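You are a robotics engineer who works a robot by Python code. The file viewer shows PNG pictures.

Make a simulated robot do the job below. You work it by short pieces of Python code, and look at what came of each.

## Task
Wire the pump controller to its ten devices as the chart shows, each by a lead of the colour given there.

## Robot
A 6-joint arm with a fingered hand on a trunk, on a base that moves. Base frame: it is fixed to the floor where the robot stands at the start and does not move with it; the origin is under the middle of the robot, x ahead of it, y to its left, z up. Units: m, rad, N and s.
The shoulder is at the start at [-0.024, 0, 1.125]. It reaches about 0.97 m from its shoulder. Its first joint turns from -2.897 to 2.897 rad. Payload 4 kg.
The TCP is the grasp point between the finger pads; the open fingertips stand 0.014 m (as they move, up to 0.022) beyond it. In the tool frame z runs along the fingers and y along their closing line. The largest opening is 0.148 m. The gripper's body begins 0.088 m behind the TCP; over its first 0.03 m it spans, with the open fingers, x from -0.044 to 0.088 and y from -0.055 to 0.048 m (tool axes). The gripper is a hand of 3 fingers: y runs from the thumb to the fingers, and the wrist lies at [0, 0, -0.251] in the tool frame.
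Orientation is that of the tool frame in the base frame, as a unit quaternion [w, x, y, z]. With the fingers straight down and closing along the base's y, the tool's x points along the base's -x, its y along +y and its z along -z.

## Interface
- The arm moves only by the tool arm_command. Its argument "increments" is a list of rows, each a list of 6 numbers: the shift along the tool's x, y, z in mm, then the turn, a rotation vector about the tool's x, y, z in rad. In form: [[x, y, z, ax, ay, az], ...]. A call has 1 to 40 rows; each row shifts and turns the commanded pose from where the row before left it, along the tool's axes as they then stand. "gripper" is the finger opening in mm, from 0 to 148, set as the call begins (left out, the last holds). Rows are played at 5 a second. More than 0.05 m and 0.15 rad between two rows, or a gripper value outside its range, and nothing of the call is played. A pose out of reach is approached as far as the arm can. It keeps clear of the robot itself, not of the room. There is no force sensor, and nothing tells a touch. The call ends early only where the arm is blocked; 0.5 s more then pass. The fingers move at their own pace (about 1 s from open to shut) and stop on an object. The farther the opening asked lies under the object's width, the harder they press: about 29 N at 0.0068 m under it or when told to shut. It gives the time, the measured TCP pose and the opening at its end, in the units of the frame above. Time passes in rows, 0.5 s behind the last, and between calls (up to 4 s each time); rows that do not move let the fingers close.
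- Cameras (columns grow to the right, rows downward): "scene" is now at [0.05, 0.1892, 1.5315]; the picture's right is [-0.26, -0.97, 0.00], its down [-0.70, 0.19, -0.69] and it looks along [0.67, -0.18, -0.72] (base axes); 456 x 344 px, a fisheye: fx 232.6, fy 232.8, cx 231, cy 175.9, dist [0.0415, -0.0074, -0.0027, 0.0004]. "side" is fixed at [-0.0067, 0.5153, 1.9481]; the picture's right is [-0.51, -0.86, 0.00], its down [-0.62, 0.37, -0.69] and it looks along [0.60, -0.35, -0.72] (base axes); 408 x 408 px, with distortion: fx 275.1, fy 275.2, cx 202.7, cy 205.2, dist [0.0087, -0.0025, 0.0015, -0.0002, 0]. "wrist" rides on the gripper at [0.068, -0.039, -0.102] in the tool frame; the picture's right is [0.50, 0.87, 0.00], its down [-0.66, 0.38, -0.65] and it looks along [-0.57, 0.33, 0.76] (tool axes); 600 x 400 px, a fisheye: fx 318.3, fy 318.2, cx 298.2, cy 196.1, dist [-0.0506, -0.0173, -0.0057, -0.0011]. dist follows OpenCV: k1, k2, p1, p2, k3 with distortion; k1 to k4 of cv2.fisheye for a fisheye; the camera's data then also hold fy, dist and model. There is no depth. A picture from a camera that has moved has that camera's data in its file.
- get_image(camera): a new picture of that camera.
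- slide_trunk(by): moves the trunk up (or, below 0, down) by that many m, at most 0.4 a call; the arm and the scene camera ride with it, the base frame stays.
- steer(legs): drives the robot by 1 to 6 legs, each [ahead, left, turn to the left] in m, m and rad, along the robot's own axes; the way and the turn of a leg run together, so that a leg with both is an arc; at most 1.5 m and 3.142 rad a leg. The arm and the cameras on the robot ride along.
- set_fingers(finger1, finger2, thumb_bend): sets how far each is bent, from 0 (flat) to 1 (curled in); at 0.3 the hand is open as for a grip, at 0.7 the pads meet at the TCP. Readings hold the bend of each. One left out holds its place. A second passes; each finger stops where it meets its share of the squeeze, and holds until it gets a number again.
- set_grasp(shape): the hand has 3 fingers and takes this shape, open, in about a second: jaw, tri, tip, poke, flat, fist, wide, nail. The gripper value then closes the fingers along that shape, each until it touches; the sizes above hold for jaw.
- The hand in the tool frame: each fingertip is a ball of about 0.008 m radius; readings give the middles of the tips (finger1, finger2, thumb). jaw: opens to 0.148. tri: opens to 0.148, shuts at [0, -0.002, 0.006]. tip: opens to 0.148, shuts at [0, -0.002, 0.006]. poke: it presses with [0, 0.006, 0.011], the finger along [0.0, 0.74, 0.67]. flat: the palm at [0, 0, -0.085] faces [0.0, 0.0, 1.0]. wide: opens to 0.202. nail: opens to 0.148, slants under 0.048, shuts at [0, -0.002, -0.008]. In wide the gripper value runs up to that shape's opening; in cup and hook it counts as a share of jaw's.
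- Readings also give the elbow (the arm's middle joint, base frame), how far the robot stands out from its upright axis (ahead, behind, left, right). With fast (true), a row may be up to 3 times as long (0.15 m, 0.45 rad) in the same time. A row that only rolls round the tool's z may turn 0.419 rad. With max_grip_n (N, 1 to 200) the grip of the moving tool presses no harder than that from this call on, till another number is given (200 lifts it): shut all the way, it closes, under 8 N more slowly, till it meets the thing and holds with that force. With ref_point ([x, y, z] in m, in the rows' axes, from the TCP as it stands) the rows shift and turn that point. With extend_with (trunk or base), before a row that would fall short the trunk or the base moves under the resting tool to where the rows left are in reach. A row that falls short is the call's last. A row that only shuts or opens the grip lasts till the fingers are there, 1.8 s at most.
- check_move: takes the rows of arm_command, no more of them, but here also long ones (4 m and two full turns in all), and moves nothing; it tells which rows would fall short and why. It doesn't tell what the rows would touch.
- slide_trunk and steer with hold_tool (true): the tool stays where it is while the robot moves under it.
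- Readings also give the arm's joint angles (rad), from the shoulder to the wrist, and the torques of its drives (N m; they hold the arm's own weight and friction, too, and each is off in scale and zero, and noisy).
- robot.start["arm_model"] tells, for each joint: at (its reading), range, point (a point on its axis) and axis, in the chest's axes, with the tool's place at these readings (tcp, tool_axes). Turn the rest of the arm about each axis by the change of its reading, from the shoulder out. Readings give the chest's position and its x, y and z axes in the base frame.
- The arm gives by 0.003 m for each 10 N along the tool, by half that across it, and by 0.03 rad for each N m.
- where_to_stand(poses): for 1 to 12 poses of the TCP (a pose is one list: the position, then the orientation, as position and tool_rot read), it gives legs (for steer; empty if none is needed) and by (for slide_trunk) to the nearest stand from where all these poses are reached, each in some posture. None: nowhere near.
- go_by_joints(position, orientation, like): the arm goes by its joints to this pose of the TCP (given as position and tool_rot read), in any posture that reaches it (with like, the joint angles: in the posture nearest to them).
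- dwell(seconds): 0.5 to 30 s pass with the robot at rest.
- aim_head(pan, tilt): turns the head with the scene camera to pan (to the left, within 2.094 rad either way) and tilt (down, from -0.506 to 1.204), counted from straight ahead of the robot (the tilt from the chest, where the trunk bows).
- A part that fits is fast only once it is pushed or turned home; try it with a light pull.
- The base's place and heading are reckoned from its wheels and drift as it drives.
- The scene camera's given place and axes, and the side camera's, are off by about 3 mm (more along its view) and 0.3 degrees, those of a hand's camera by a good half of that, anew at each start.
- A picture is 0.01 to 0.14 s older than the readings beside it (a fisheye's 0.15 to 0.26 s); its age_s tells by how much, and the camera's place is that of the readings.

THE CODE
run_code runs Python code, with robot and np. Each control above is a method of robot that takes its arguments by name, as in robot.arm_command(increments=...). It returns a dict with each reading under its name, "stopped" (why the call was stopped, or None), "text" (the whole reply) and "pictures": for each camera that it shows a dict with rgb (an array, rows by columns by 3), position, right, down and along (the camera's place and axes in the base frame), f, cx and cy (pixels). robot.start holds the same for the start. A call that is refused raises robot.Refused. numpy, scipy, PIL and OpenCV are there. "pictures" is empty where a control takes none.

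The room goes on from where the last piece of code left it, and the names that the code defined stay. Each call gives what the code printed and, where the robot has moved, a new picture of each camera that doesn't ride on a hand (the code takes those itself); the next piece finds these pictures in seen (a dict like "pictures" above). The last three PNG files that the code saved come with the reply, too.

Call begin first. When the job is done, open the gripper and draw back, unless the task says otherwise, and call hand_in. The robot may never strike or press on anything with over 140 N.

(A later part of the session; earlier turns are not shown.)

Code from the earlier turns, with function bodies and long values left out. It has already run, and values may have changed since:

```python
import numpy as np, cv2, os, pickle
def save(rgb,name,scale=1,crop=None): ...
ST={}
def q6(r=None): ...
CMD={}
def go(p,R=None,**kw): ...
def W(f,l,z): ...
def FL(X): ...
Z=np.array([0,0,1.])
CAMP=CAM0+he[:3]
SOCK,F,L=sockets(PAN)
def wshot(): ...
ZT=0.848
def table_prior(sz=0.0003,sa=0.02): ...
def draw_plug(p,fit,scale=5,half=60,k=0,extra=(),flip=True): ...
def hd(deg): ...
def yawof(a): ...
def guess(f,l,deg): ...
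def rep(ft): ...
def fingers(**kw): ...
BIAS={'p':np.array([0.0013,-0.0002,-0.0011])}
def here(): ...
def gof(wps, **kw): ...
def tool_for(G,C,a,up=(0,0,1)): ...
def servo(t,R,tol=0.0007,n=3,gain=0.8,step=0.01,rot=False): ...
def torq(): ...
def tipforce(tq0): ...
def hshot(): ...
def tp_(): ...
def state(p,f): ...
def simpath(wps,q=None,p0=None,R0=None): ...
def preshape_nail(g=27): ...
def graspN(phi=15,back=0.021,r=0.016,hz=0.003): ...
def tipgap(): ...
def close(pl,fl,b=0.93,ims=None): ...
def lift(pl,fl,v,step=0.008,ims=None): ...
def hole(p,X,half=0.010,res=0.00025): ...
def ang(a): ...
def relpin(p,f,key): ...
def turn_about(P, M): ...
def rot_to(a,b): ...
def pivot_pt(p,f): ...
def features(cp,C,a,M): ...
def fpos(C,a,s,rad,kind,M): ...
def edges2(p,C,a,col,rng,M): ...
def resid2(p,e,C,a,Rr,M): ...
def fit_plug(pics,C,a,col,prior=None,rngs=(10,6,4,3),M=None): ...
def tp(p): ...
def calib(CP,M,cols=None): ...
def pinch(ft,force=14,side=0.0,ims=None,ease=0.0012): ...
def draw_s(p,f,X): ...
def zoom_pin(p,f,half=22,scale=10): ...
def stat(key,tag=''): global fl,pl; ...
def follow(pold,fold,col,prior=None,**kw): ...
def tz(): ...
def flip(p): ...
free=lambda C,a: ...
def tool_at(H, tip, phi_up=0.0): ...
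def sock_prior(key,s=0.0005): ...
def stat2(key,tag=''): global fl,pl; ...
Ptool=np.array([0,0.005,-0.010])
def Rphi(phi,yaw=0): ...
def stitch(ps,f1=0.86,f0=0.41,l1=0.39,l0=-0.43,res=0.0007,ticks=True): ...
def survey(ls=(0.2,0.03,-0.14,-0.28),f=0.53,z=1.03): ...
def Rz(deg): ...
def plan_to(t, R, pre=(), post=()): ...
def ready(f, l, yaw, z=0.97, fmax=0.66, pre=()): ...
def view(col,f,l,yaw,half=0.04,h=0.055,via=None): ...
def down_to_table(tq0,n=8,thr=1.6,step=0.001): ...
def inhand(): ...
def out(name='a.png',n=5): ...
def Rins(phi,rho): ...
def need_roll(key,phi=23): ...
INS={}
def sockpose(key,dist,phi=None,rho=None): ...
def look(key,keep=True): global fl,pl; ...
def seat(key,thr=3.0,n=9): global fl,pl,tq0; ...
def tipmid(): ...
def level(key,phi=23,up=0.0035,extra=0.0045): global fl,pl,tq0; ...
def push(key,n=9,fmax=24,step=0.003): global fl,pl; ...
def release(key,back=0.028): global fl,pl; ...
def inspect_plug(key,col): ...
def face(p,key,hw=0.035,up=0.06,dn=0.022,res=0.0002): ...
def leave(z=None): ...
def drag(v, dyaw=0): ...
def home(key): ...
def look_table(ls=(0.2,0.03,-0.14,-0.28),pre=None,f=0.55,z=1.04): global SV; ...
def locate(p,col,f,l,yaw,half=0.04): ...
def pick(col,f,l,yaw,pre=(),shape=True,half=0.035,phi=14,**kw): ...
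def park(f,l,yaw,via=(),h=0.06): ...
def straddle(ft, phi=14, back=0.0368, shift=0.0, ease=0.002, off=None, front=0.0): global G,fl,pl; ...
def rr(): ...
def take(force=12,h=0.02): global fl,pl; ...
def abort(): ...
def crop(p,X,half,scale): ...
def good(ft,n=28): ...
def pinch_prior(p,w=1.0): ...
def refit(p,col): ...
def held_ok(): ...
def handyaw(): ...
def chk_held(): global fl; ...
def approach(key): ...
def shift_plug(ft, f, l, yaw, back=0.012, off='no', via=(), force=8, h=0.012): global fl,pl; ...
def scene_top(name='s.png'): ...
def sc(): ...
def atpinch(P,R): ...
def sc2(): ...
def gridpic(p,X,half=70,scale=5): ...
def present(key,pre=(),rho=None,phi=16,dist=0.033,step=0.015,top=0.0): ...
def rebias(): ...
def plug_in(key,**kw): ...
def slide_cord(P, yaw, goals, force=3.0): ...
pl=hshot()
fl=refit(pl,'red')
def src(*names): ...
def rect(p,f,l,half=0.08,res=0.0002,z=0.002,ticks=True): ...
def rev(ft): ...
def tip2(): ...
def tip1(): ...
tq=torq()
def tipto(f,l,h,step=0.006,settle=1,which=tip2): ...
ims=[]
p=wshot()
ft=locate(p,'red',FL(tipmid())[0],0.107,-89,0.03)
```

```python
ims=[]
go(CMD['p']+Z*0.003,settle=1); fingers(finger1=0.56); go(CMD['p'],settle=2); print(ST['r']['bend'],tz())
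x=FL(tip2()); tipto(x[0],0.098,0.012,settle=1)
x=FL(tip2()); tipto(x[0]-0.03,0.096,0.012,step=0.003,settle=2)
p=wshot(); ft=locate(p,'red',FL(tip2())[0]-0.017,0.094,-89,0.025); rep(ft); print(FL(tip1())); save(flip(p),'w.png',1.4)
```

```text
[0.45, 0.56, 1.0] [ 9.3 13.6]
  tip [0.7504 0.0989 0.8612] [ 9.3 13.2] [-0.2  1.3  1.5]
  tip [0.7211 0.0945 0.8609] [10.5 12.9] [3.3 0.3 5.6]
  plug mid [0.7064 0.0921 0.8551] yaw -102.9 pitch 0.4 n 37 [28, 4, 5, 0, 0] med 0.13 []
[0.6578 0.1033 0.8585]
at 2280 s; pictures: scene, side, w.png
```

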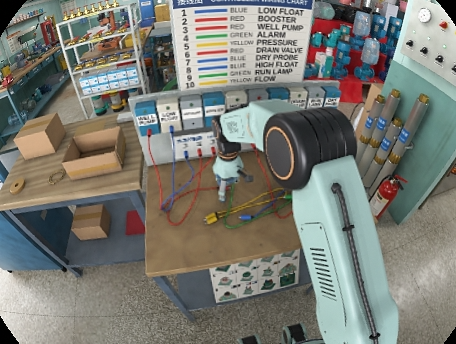

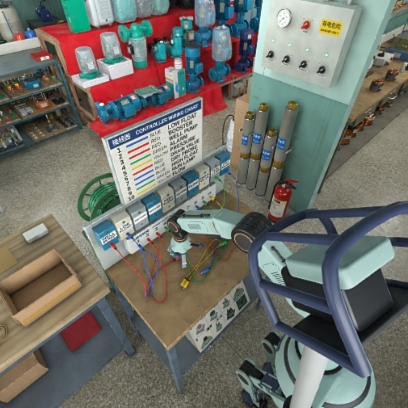

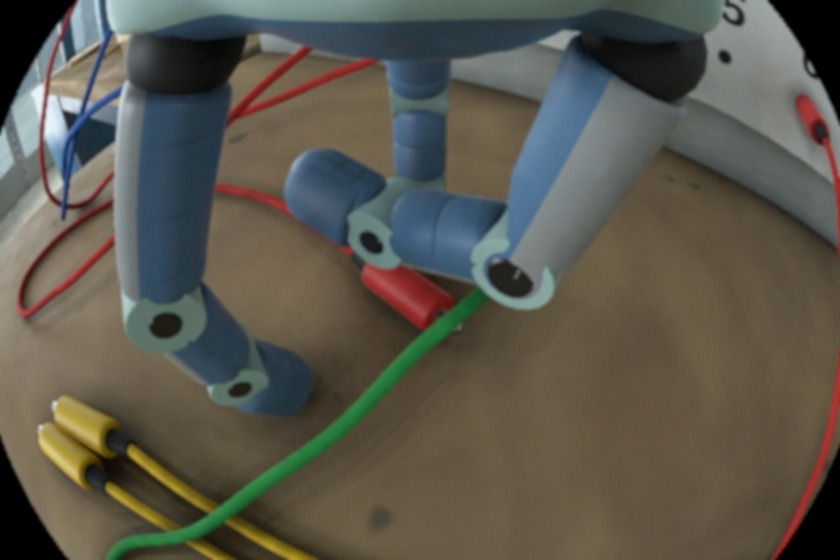

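```python
go(CMD['p']+Z*0.0025+L*0.002,settle=1); fingers(finger1=0.56); go(CMD['p'],settle=2); print(ST['r']['bend'],tz(),FL(tip1()),FL(tip2()))
go(CMD['p']+L*0.003,settle=1,max_grip_n=8); fingers(finger1=0.61,finger2=0.61); go(CMD['p'],settle=2); print(ST['r']['bend'],tz(),FL(tip1()),FL(tip2()),tipforce(tq).round(1))
p=wshot(); ft=locate(p,'red',FL(tipmid())[0],0.092,-97,0.025); rep(ft); save(flip(p),'w.png',1.4)
```

```text
[0.54, 0.56, 1.0] [10.5 13.3] [0.6601 0.0963 0.8585] [0.7212 0.0957 0.8613]
[0.6, 0.61, 1.0] [13.6 13.6] [0.6699 0.0944 0.8616] [0.7135 0.0943 0.8616] [ 0.5 -0.2 -1.1]
  plug mid [0.6983 0.0909 0.8551] yaw -105.6 pitch 0.7 n 40 [28, 2, 10, 0, 0] med 0.17 []
at 2285 s; pictures: scene, side, w.png
```

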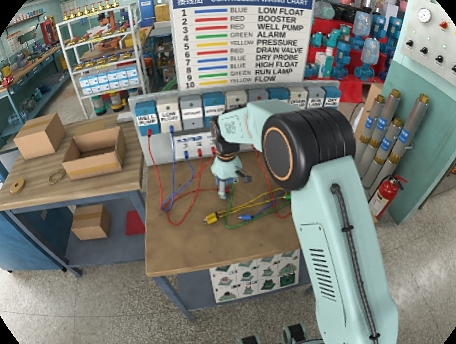

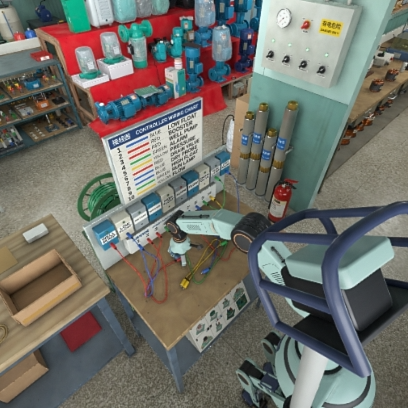

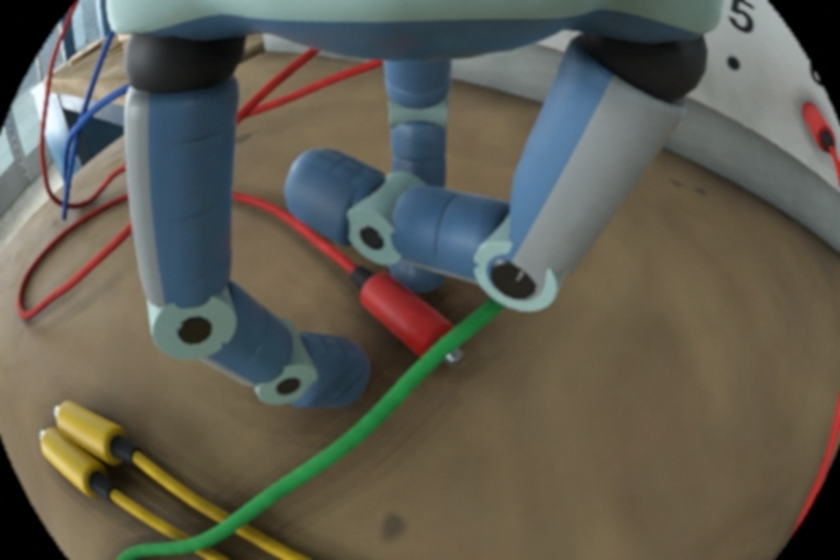

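```python
def turn_about(P,d,shift=np.zeros(3),step=0.004,settle=1):
    t0=here()[0]; M=Rz(d); gof([(P+shift+M@(t0-P),M@CMD['R'],step)],astep=0.06,settle=settle)
rebias(); m=tipmid(); turn_about(m,-14,shift=F*0.002+L*0.003-Z*0.0015)
fingers(finger1=0.8,finger2=0.8); go(CMD['p'],settle=2); print('gap',tipgap(),tz(),ST['r']['bend'])
p=wshot(); ims=[flip(p)[60:340,120:480]]
m=tipmid(); go(CMD['p']+Z*0.005,settle=0); turn_about(m,8,shift=W(0.660,0.098,m[2])-m,step=0.005,settle=3); go(CMD['p']-Z*0.0045,settle=10); print('gap',tipgap(),tz())
p=wshot(); ims.append(flip(p)[60:340,120:480]); ft=locate(p,'red',0.66,0.098,-97,0.02); rep(ft)
go(CMD['p']+Z*0.001,settle=0); fingers(finger1=0.56,finger2=0.56); 
for i in range(3):
    go(CMD['p'],settle=6); p=wshot(); ft=locate(p,'red',0.66,0.098,-97,0.02); rep(ft)
ims.append(flip(p)[60:340,120:480]); print(FL(tip1()),FL(tip2()),tz()); out()
```

```text
gap 0.02441065341198388 [15.8 15.4] [0.7, 0.7, 1.0]
gap 0.02441065341198388 [16.  15.5]
  plug mid [0.6589 0.0967 0.8551] yaw -97.9 pitch 0.1 n 22 [13, 4, 5, 0, 0] med 0.12 []
  plug mid [0.661  0.0959 0.8549] yaw -111.8 pitch 1.3 n 49 [36, 3, 10, 0, 0] med 0.08 []
  plug mid [0.661  0.0958 0.8549] yaw -111.8 pitch 1.3 n 49 [36, 3, 10, 0, 0] med 0.08 []
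  plug mid [0.661  0.0958 0.8549] yaw -111.8 pitch 1.3 n 49 [36, 3, 10, 0, 0] med 0.06 []
[0.6304 0.113  0.8611] [0.6897 0.1078 0.8614] [13.1 13.4]
at 2300 s; pictures: scene, side, a.png
```

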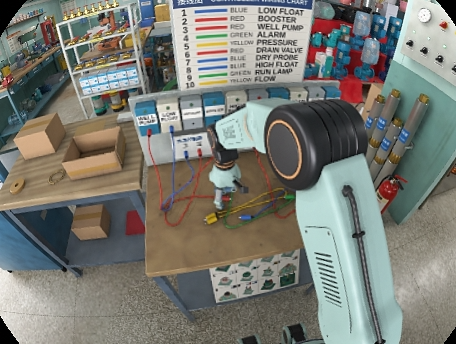

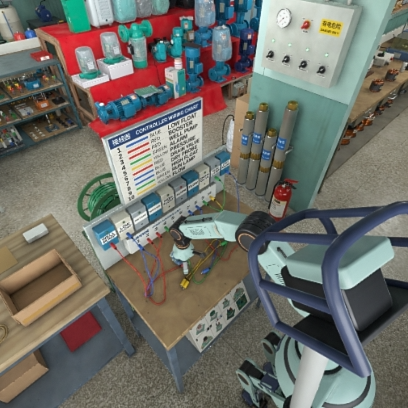

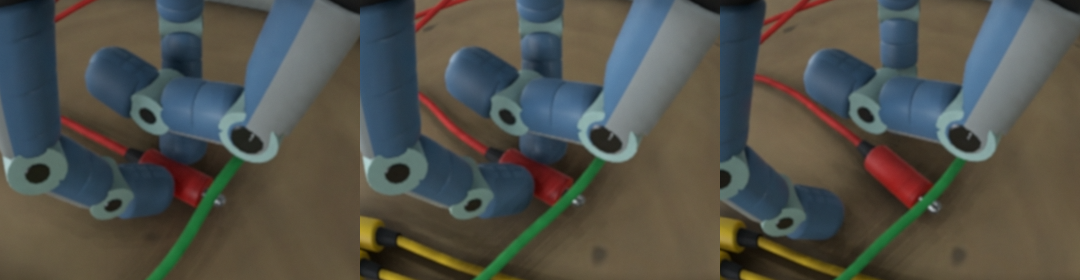

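```python
ims=[]
go(CMD['p']+Z*0.03,step=0.008,settle=0); go(CMD['p']+Z*0.07-F*0.01,settle=0)
pre=[(W(0.63,0.09,0.98),Rphi(6,20)),(W(0.63,0.10,0.98),Rphi(8,-50))]
gof(plan_to(W(0.64,0.11,0.97),Rphi(12,-110),pre)); preshape_nail(24)
p,ft=view('red',0.661,0.096,-112,0.025); save(flip(p),'w.png',1.3); print(q6())
g=graspN(14,0.0368,0.012,0.002); t,R=tool_for(g,ft['C'],hd(yawof(ft['a']))); print(simpath([(t-BIAS['p'],R)])[0],FL(t+R@CAMP))
```

```text
([(20.3, -8.2), (19.4, -7.8), (-28.4, -38.7)], [0.69, 0.69, 1.0])
  plug mid [0.6602 0.0947 0.8548] yaw -110.9 pitch 0.4 n 89 [36, 20, 10, 14, 9] med 0.11 []
[-0.323  0.607  1.377 -0.239  1.141  2.379]
True [0.753  0.1531 0.9366]
at 2318 s; pictures: scene, side, w.png
```

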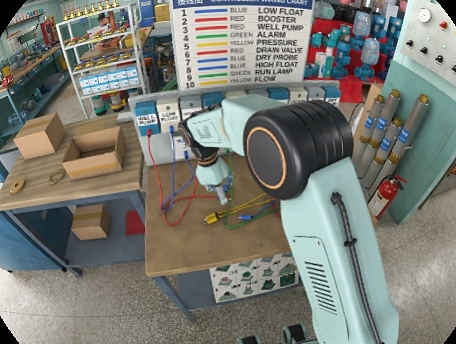

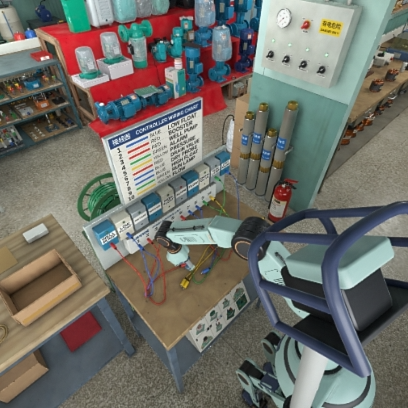

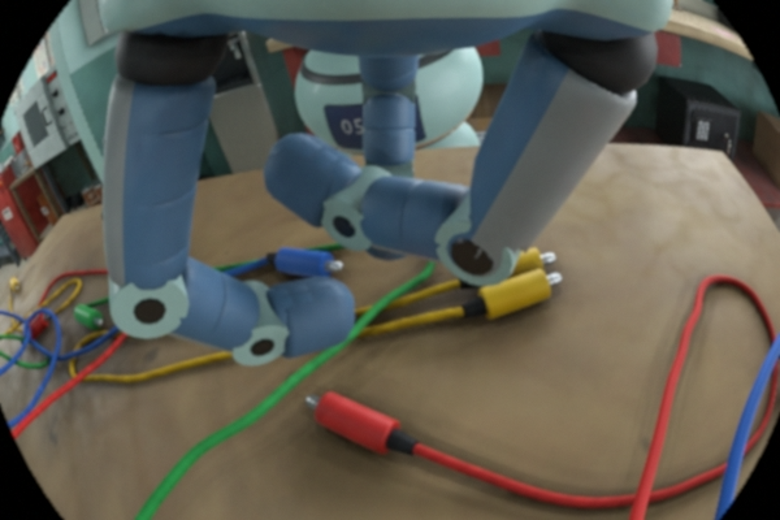

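```python
ims=[]
h=straddle(ft,phi=14,off=(-0.007,0.008,0.022)); 
ok=take() if h<11.7 else False
print(ok,handyaw()); out(); save(flip(pl),'w.png',1.2)
```

```text
plug mid [0.6596 0.0944 0.855 ] yaw -111.4 pitch 0.4 n 55 [18, 14, 7, 11, 5] med 0.14 []
  down [11.1 11.4] 3.2 [10.4  9.9] hand [31.2 -0.2  3.5] [15, 20, 6, 5, 9]
  trimmed [33.  -0.1  3.1] [10.2  9.7]
  light [(11.7, -11.8), (11.9, -11.8)] gap 20.5 [12.9 13.8] [9.5 9.1]
  tight [(11.9, -10.3), (9.0, -10.0)] gap 18.7 [10.2  9.7]
  up gap 17.9 yaw -114.3 pitch 9.6 [0.6555 0.0844 0.8779] hand [36.5 -0.4  3.9] [12, 18, 0, 0, 0] 0.20
True 3.0170742883535815
at 2336 s; pictures: scene, side, a.png, w.png
```

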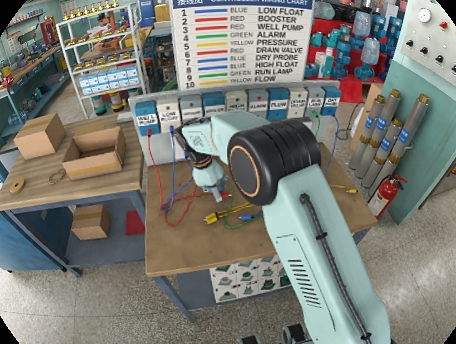

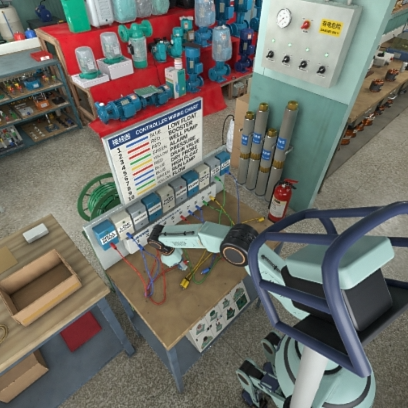

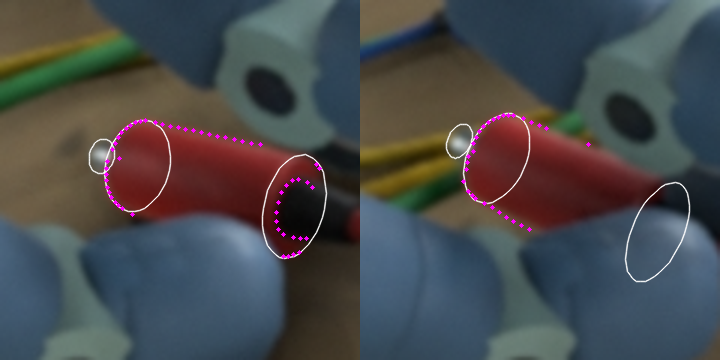

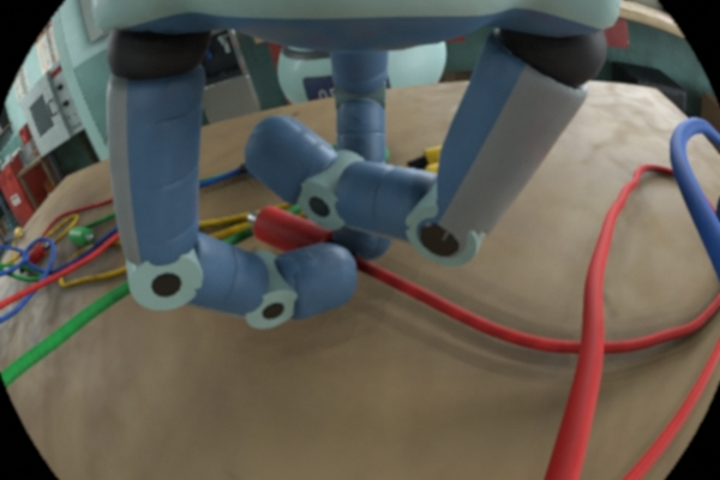

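```python
ims=[]; t0=here()[0]
plug_in('d4',pre=[(t0+Z*0.04-F*0.015,None),atpinch(W(0.63,0.10,0.97),Rphi(14,-70)),atpinch(W(0.66,0.095,1.03),Rphi(14,-15))])
```

```text
pin-hole [-33.    0.1  -0.7] yaw -2.2 pitch 13.5 | hole [-0.2  1.4] | hand [37.5  0.4  4.2] gap 17.9 [11, 19, 0, 0, 3] 0.16
   pin-hole [-15.4   0.5   0.1] yaw -0.8 pitch 14.2 | hole [0.3 0.3] | hand [37.2 -0.3  4. ] gap 17.9 [9, 10, 0, 0, 3] 0.07
   pin-hole [-8.7  0.3  0.9] yaw -0.7 pitch 13.8 | hole [-0.5  0.1] | hand [37.2 -0.3  3.8] gap 17.9 [7, 14, 0, 0, 3] 0.05
   pin-hole [-8.6  0.2  0.8] yaw -0.8 pitch 13.7 | hole [-0.4  0.2] | hand [37.3 -0.3  3.8] gap 17.9 [7, 13, 0, 0, 3] 0.09
  seat [-0.8, -2.8, -2.9, -4.7] tip [0.5 0.5 1.6] yaw 1.5 pitch 16.9
at 2348 s; pictures: scene, side, a.png, w.png
```

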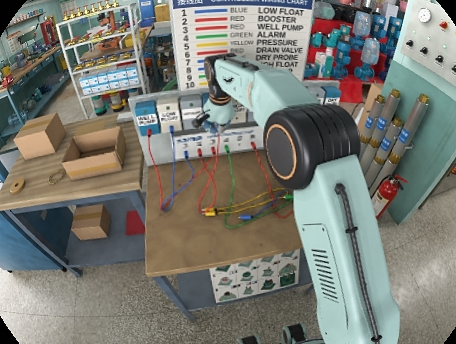

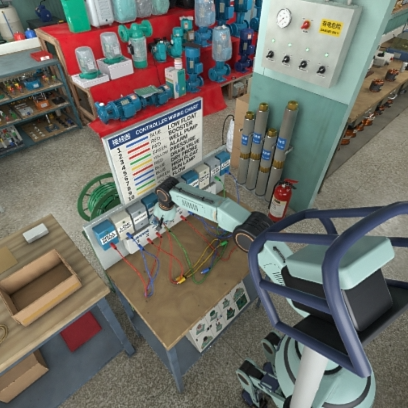

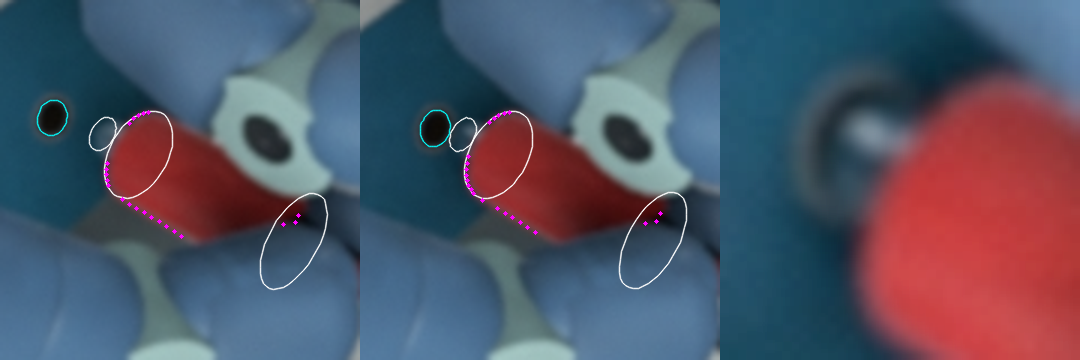

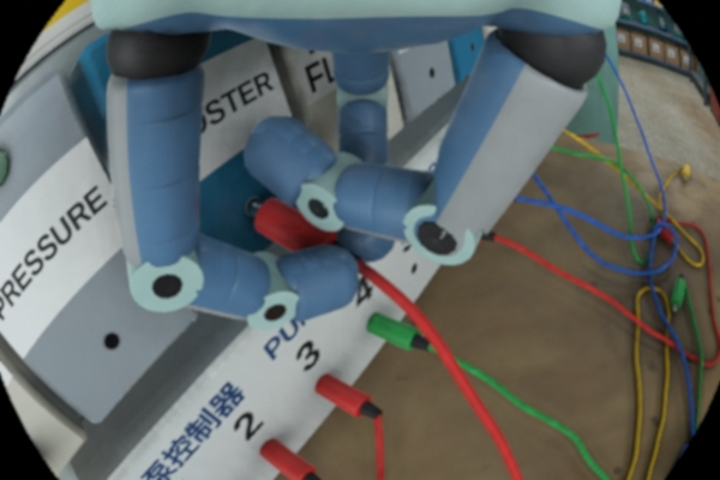

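```python
ims=[]; p=home('d4'); out()
if p is not pl: look_table(ls=(0.16,0.0,-0.16,-0.3))
```

```text
level F [-8.5  0.7  0.7] gap 17.2 tips [-41.7  -0.4   2.6] front [-8.5  0.4  1.5] yaw -7.2 pitch -7.0 back 32.7 off [-4.9 -2.8] [11, 13, 0, 0, 1]
   push F -6.5 -1.1 -0.2 tips [-40.7  -0.9   3.1] front -5.2 yaw -3.4 pitch -3.8 gap 19.8 25
   push F -9.5 -0.4 0.1 tips [-39.5  -1.1   2.2] front -6.3 yaw -8.7 pitch -8.7 gap 18.6 27
   push F -8.2 -0.4 0.4 tips [-36.8   0.8   4.1] front 0.5 yaw -4.5 pitch -3.9 gap 20.5 18
   push F -8.2 -0.1 -0.2 tips [-35.7   0.6   3.2] front -0.3 yaw -6.3 pitch -6.3 gap 19.5 18
  pull [(-3.2, -43.8), (-3.8, -46.1), (-3.0, -45.9)] front -1.8 yaw -5.6 pitch -5.2 [18, 6, 1, 0, 1]
  seated d4 front -1.6 yaw -0.6 pitch -2.3 [33, 14, 8, 14, 9] 0.14
at 2373 s; pictures: scene, side, a.png, top.png
```

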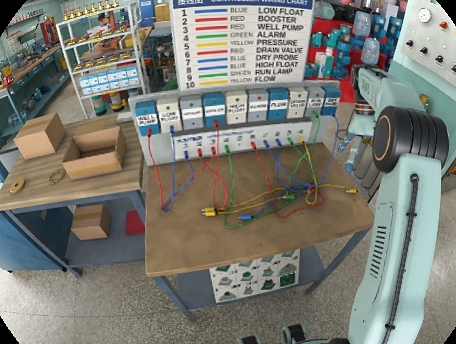

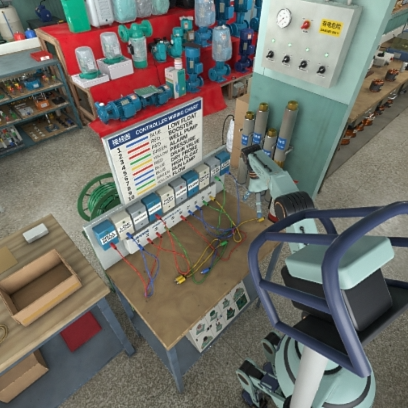

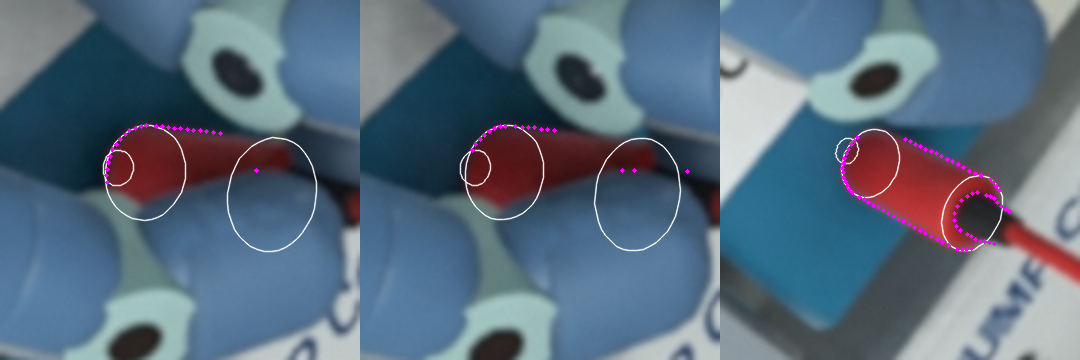

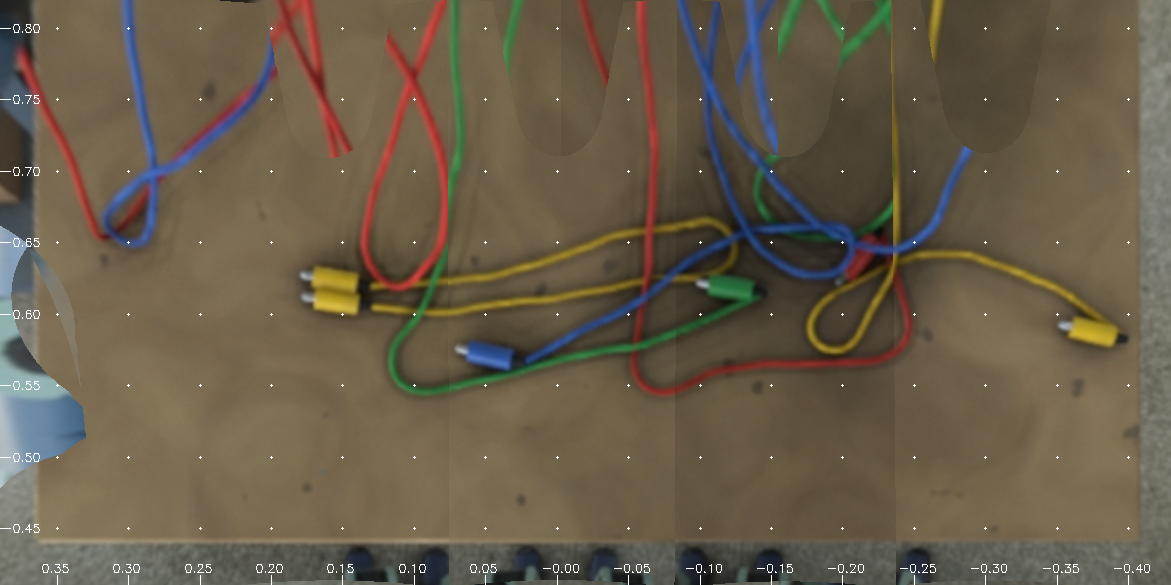

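```python
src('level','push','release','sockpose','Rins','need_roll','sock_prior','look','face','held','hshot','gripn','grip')
print({k:FL(v).round(4).tolist() for k,v in SOCK.items()}); print(INS, Ptool)
```

```text
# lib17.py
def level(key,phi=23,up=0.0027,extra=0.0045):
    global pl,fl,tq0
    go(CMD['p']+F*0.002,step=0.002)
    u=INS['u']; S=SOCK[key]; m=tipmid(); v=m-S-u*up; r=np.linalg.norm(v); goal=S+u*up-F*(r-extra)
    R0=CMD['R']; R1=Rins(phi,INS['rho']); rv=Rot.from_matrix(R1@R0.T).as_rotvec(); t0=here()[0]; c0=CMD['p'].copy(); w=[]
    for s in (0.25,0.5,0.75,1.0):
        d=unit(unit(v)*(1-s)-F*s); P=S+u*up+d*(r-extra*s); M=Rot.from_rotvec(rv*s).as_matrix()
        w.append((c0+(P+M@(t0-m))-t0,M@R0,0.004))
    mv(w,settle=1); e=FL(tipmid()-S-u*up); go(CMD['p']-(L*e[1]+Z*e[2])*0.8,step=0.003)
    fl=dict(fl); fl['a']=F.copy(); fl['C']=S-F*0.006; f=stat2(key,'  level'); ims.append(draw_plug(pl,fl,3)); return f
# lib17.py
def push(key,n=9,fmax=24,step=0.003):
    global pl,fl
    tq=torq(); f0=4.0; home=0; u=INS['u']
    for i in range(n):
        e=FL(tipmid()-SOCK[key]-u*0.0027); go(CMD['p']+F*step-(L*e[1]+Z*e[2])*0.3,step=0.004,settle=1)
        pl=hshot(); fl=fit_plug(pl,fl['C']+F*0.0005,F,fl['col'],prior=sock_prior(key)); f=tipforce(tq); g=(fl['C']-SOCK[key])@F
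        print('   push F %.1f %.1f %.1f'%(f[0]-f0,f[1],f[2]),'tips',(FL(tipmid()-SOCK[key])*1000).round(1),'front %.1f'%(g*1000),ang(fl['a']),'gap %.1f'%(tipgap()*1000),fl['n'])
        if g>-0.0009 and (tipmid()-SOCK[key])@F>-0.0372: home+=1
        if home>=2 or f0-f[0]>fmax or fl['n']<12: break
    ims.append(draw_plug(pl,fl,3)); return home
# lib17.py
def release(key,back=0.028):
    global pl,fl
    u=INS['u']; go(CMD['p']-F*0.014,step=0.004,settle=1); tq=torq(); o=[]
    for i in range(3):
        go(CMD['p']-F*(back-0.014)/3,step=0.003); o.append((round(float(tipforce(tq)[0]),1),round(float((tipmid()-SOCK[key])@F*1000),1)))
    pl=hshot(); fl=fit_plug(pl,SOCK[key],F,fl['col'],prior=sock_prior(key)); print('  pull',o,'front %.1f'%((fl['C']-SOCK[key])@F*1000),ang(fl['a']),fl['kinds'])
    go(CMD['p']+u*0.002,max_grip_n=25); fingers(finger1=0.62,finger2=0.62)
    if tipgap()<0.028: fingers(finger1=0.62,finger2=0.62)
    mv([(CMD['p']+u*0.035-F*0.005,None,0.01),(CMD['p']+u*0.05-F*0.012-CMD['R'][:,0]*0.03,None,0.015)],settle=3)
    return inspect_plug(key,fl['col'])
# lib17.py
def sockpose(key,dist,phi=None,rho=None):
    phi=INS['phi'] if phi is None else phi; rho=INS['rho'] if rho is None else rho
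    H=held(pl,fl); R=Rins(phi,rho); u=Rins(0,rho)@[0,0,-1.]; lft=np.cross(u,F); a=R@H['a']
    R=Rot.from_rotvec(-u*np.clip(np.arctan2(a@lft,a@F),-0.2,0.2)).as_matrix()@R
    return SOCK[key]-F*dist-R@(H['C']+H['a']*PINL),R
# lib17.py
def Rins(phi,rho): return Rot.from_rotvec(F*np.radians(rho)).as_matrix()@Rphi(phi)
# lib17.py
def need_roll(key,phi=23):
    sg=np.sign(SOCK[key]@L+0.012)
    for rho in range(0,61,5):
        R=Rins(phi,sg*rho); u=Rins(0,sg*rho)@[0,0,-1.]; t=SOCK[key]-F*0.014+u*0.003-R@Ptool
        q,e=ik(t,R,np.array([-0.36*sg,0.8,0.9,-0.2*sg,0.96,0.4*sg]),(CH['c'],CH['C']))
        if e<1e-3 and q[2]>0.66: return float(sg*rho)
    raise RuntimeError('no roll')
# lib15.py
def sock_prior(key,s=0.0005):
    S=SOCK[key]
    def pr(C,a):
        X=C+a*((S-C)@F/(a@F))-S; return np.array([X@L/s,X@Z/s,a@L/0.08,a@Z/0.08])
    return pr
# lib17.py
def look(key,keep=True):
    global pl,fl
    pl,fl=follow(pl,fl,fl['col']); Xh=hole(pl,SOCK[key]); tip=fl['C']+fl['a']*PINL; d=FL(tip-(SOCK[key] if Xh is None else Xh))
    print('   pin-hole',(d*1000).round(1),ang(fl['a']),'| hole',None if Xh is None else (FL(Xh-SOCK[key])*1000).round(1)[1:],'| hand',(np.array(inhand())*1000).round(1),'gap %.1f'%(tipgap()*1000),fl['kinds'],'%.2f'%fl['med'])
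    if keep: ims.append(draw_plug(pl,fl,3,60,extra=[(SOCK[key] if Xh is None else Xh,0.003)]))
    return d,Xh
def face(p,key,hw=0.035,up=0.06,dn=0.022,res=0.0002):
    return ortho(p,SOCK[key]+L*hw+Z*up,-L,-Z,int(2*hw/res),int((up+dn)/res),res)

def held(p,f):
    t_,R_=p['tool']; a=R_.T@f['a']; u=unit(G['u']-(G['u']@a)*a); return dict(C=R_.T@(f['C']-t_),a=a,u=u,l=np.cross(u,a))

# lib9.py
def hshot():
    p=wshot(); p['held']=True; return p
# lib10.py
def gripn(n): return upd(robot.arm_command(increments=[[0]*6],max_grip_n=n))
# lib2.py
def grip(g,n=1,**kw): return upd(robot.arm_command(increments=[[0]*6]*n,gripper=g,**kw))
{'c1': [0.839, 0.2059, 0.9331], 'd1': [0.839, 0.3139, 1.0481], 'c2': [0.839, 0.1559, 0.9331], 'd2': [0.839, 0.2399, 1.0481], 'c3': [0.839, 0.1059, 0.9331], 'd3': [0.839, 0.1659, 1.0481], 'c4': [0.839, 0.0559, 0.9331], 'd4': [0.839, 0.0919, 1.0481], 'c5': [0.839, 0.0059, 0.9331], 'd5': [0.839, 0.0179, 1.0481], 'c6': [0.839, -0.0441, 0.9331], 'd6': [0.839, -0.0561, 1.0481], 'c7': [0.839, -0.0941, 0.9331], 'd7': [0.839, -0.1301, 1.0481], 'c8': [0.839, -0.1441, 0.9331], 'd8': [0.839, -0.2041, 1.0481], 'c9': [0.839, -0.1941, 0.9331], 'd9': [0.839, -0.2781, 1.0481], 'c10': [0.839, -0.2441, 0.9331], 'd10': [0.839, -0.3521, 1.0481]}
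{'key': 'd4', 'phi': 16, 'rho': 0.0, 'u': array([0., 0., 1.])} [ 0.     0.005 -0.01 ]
at 2373 s; pictures: none, as the robot has not moved
```

```python
code='''
def seatpose(key,rho=None):
    rho=need_roll(key) if rho is None else rho; INS.update(key=key,phi=23,rho=rho); u=INS['u']=Rins(0,rho)@[0,0,-1.]
    R=Rins(23,rho); return SOCK[key]-F*0.040+u*0.003-R@Ptool,R,u
def goto_plug(key,col,shape=True,pre=()):
    t,R,u=seatpose(key); ti=t+u*0.05-F*0.018-R[:,0]*0.03
    if shape:
        gof(plan_to(W(0.64,np.clip(t@L,-0.25,0.2),max(t[2]+0.04,1.0)),Rphi(12,0),pre)); preshape_nail(24); pre=()
    gof(plan_to(ti-F*0.04,R,pre,[(ti,R,0.012)]),settle=3); rebias(); return inspect_plug(key,col)
def repress(key,col,fmax=17):
    global pl,fl
    t,R,u=seatpose(key); gof([(t+u*0.03-F*0.003,R,0.012),(t,R,0.006)],settle=1,max_grip_n=2); servo(t,R,tol=0.001,n=2)
    fingers(finger1=0.97,finger2=0.97); go(CMD['p'],settle=1); print('  light',tp_()[0][:2],'gap %.1f'%(tipgap()*1000),(FL(tipmid()-SOCK[key])*1000).round(1))
    go(CMD['p'],max_grip_n=12); fingers(finger1=1.0,finger2=1.0); tq=torq()
    pl=hshot(); fl=fit_plug(pl,SOCK[key],F,col,prior=sock_prior(key)); ims.append(draw_plug(pl,fl,3))
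    for i in range(9):
        e=FL(tipmid()-SOCK[key]-u*0.0027); go(CMD['p']+F*0.002-(L*e[1]+Z*e[2])*0.3,step=0.004,settle=1); f=tipforce(tq)
        print('   F',f.round(1),'tips',(FL(tipmid()-SOCK[key])*1000).round(1),'gap %.1f'%(tipgap()*1000))
        if -f[0]>fmax or tipgap()>0.0235 or (tipmid()-SOCK[key])@F>-0.032: break
    pl=hshot(); fl=fit_plug(pl,SOCK[key],F,col,prior=sock_prior(key)); ims.append(draw_plug(pl,fl,3))
    return release(key)
'''
open('lib20.py','w').write(code); exec(code)
ims=[]; p=goto_plug('d4','red',pre=[(W(0.56,-0.1,1.06),None)]); p=repress('d4','red'); out()
```

```text
([(19.9, -8.3), (19.0, -9.1), (-27.9, -40.4)], [0.69, 0.69, 1.0])
  seated d4 front 0.2 yaw -0.4 pitch -2.1 [36, 20, 8, 14, 9] 0.26
  light [(11.1, -12.0), (12.4, -10.7)] gap 20.9 [-40.4  -0.5   4.4]
   F [-0.8  0.6 -1.2] tips [-40.    0.    3.2] gap 17.4
   F [-2.9  0.1 -1.7] tips [-38.8   0.2   2.2] gap 18.0
   F [-4.8  0.6 -1.3] tips [-38.8  -0.9   1.3] gap 19.5
   F [-6.2 -0.2 -1.9] tips [-37.3  -0.5   1.8] gap 17.4
   F [-8.   0.2 -2. ] tips [-36.9   0.2   2.6] gap 18.5
   F [-10.2   0.1  -2.2] tips [-35.9   0.4   2.7] gap 18.1
   F [-12.7  -0.1  -1.1] tips [-35.9  -0.1   2.8] gap 19.0
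   F [-14.5  -0.5  -0.5] tips [-35.2  -0.    2.8] gap 18.9
   F [-16.   -0.1  -1.4] tips [-34.6   0.2   3.2] gap 19.0
  pull [(1.5, -39.1), (-1.6, -44.9), (-1.6, -46.4)] front -2.9 yaw -2.2 pitch -0.9 [18, 7, 0, 0, 2]
  seated d4 front -1.1 yaw -0.0 pitch -1.9 [31, 14, 8, 14, 9] 0.18
at 2407 s; pictures: scene, side, a.png
```

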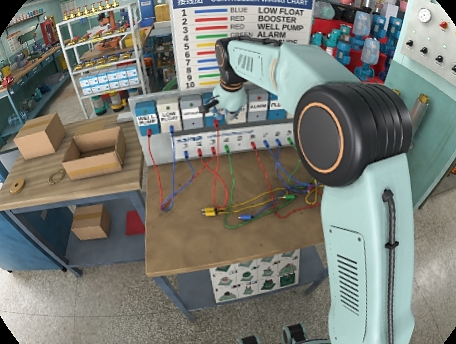

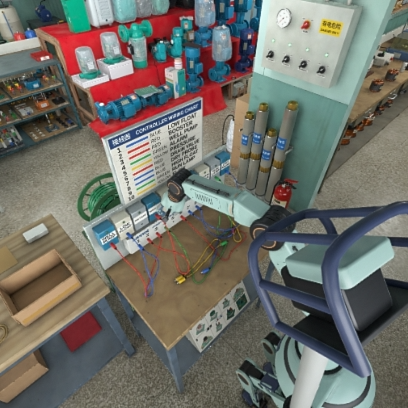

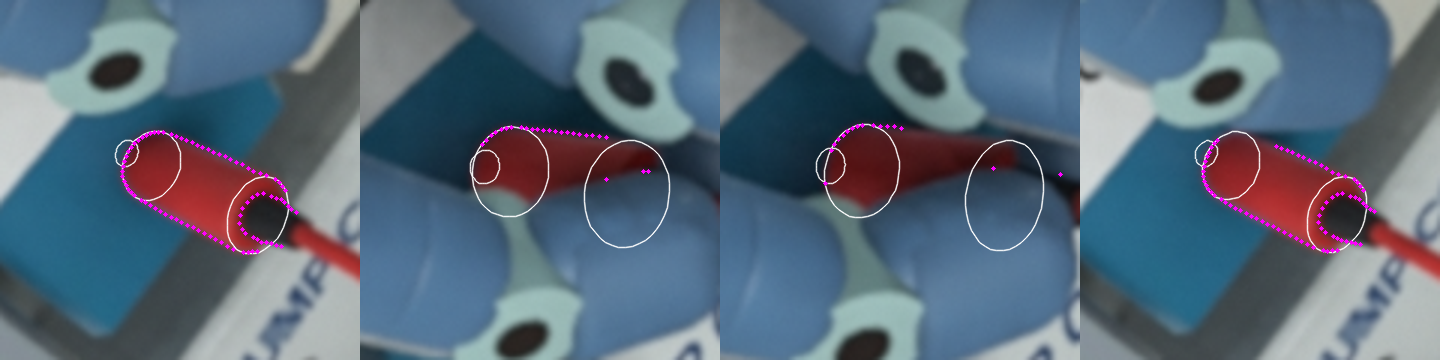

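```python
ims=[]
ready(0.609,0.155,90,pre=leave()+[(W(0.60,0.12,1.0),Rphi(8,45))])
p,ft=view('yellow',0.609,0.155,88,0.012); f2=fit_plug(p,*guess(0.6245,0.155,88),'yellow',prior=table_prior()); rep(f2)
save(rect(p,0.60,0.14,z=0.007),'r.png'); save(flip(p),'w.png',1.3)
```

```text
([(19.7, -8.1), (19.5, -7.9), (-28.4, -39.8)], [0.69, 0.69, 1.0])
  plug mid [0.6091 0.1553 0.8549] yaw 81.8 pitch -1.0 n 55 [18, 18, 8, 2, 9] med 0.09 []
  plug mid [0.6235 0.1561 0.855 ] yaw 79.8 pitch -1.7 n 56 [18, 19, 5, 5, 9] med 0.13 []
at 2422 s; pictures: scene, side, r.png, w.png
```

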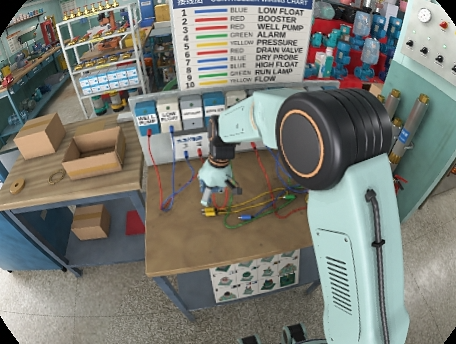

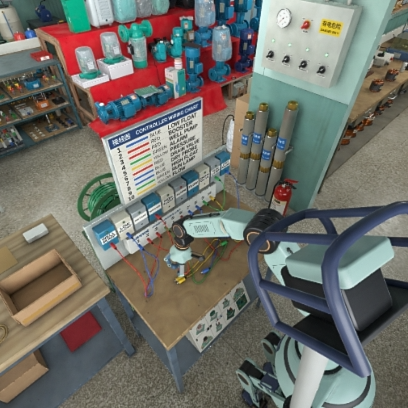

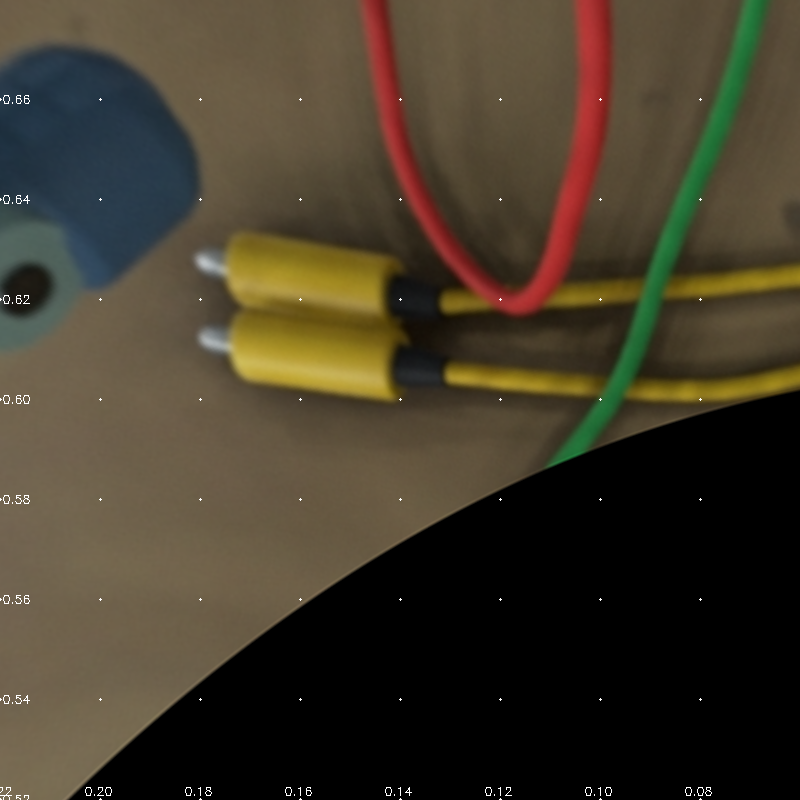

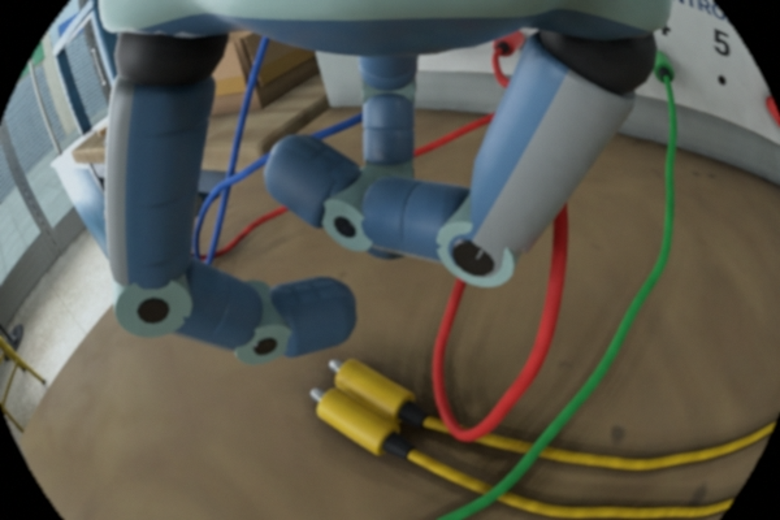

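```python
fingers(finger1=0.58,finger2=0.58); go(CMD['p'],settle=2); T=np.array(ST['r']['fingertips']); print((T*1000).round(1),ST['r']['bend'])
R0=Rphi(0,82); t=W(0.614,0.157,ZT+0.045)-R0@T[1]
gof([(t,R0),(t-Z*0.015,R0,0.008)],settle=2,max_grip_n=8); tq=torq()
tipto(0.614,0.157,0.026)
tipto(0.614,0.157,0.022,step=0.002)
tipto(0.612,0.157,0.0185,step=0.002)
p=wshot(); ims=[flip(p)[100:380,120:480]]
tipto(0.606,0.158,0.0145,step=0.002)
tipto(0.578,0.161,0.0135,step=0.003,settle=3)
p=wshot(); ims.append(flip(p)[100:380,120:480]); ft=locate(p,'yellow',0.562,0.16,85,0.02); rep(ft); out(); save(rect(p,0.59,0.15,z=0.007),'r.png')
```

```text
[[ 28.   16.7   6.1]
 [-28.9  15.7   6.8]
 [ -0.3  27.5 -38.4]] [0.57, 0.57, 1.0]
  tip [0.6151 0.1573 0.8747] [27.3 26.7] [0.5 0.4 0.5]
  tip [0.6122 0.1571 0.872 ] [23.3 24. ] [2.5 0.8 2.7]
  tip [0.6115 0.1586 0.872 ] [20.7 24. ] [ 3.8  0.3 11.3]
  tip [0.6014 0.1589 0.8602] [ 9.5 12.2] [-0.2  2.1  9.2]
  tip [0.5794 0.1609 0.8588] [ 9.9 10.8] [ 0.1 -0.4  3.2]
  plug mid [0.562 0.16  0.855] yaw 85.0 pitch 0.0 n 0 [0, 0, 0, 0, 0] med 9.00 []
at 2432 s; pictures: scene, side, a.png, r.png
```

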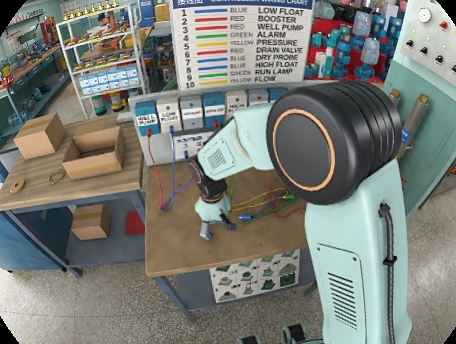

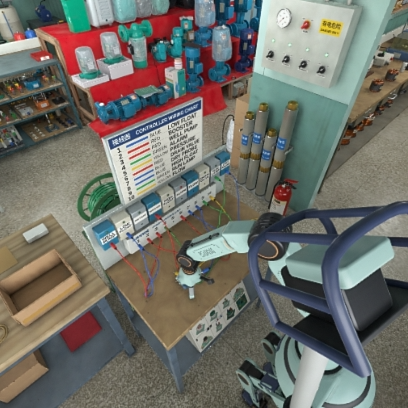

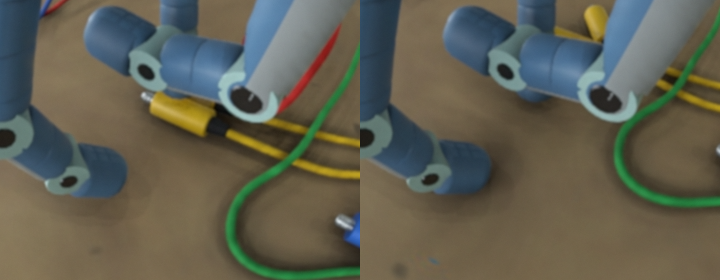

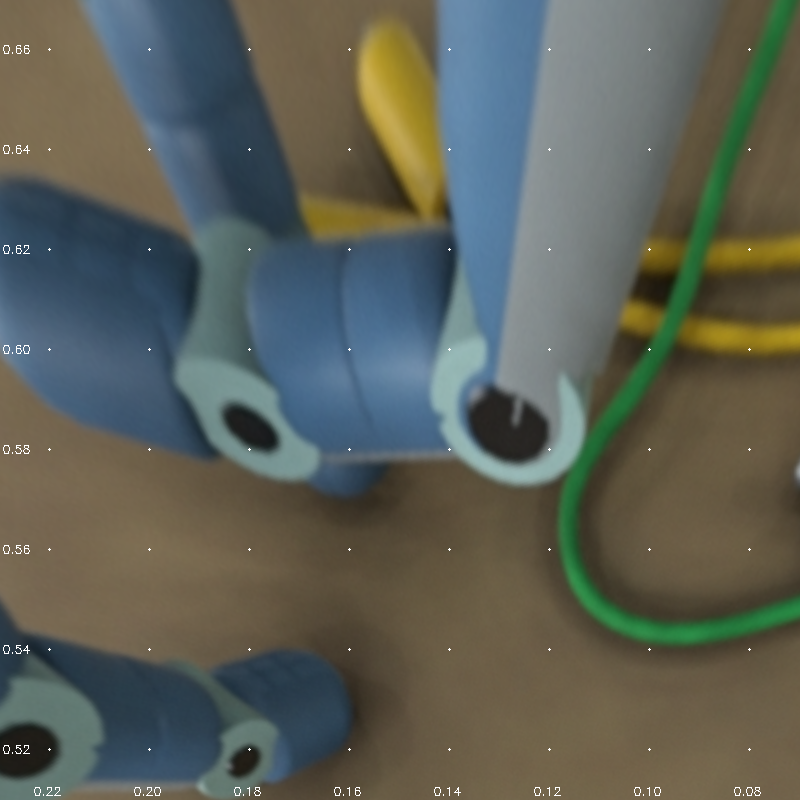

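```python
go(CMD['p']+Z*0.03,step=0.008,settle=0); preshape_nail(27) if False else None
R=Rphi(12,85); gof([(W(0.625,0.16,ZT+0.075)-R[:,0]*0.028,R)],settle=3); p=wshot(); save(rect(p,0.62,0.15,z=0.007),'r.png'); save(flip(p),'w.png',1.3)
```

```text
at 2435 s; pictures: scene, side, r.png, w.png
```

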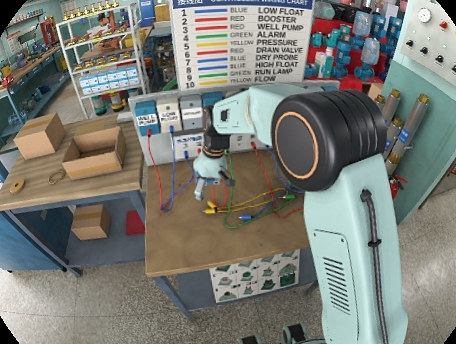

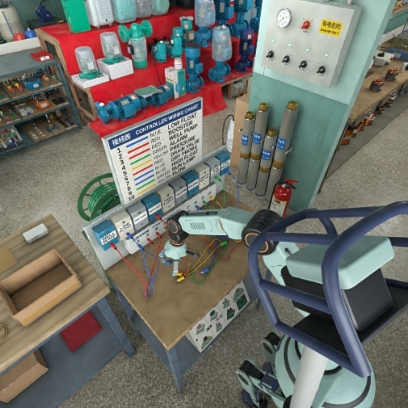

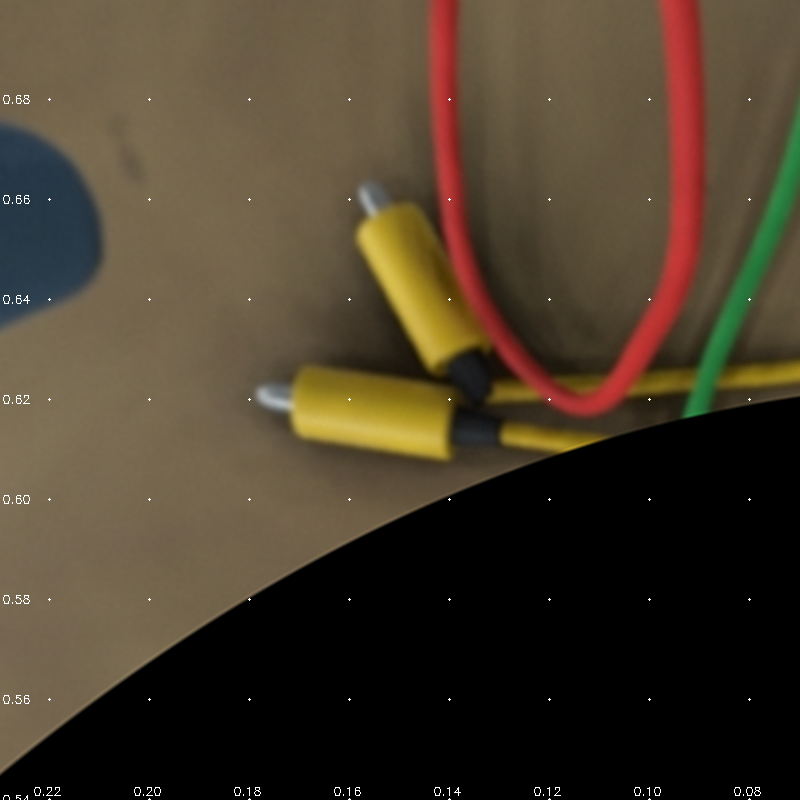

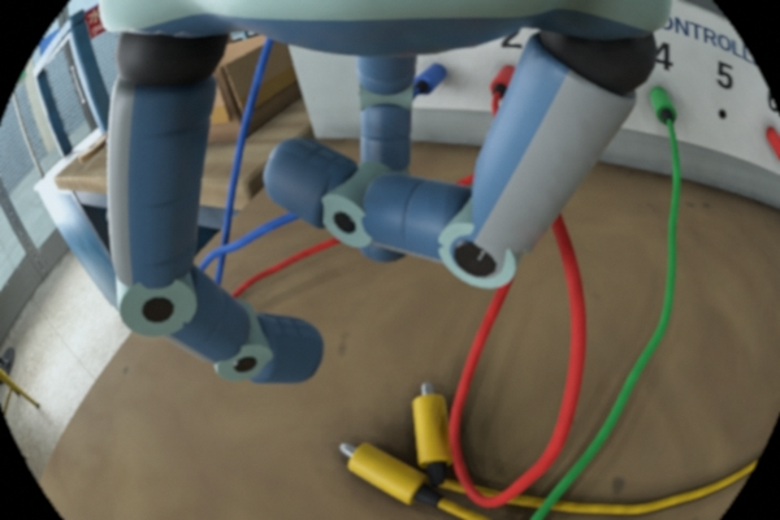

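```python
ims=[]
go(CMD['p']+Z*0.04-F*0.02,settle=0); preshape_nail(27)
p,ft=view('yellow',0.617,0.155,83,0.012)
p,ft=shift_plug(ft,0.505,0.26,125,back=0.008,off=(-0.005,0.012,0.024),via=[(0.60,0.19,100)],h=0.012)
out()
if p is not None: save(flip(p),'w.png',1.3)
```

```text
([(21.1, -8.0), (22.0, -7.2), (-24.7, -37.3)], [0.68, 0.68, 0.98])
  plug mid [0.6176 0.1537 0.8549] yaw 80.1 pitch -1.7 n 74 [34, 20, 8, 3, 9] med 0.08 []
  plug mid [0.6183 0.1547 0.8547] yaw 80.0 pitch -0.8 n 72 [33, 20, 8, 2, 9] med 0.19 []
  down [10.3 10.3] 3.0 [10.7 10.6] hand [ 3.3 -0.2  4.4] [29, 13, 5, 8, 9]
  body [(15.2, -8.5), (15.0, -9.0)] gap 26.7 [11.  11.6]
  carried gap 26.7
  plug mid [0.5052 0.2555 0.8548] yaw 116.2 pitch -0.5 n 89 [36, 20, 10, 14, 9] med 0.10 []
at 2468 s; pictures: scene, side, a.png, w.png
```

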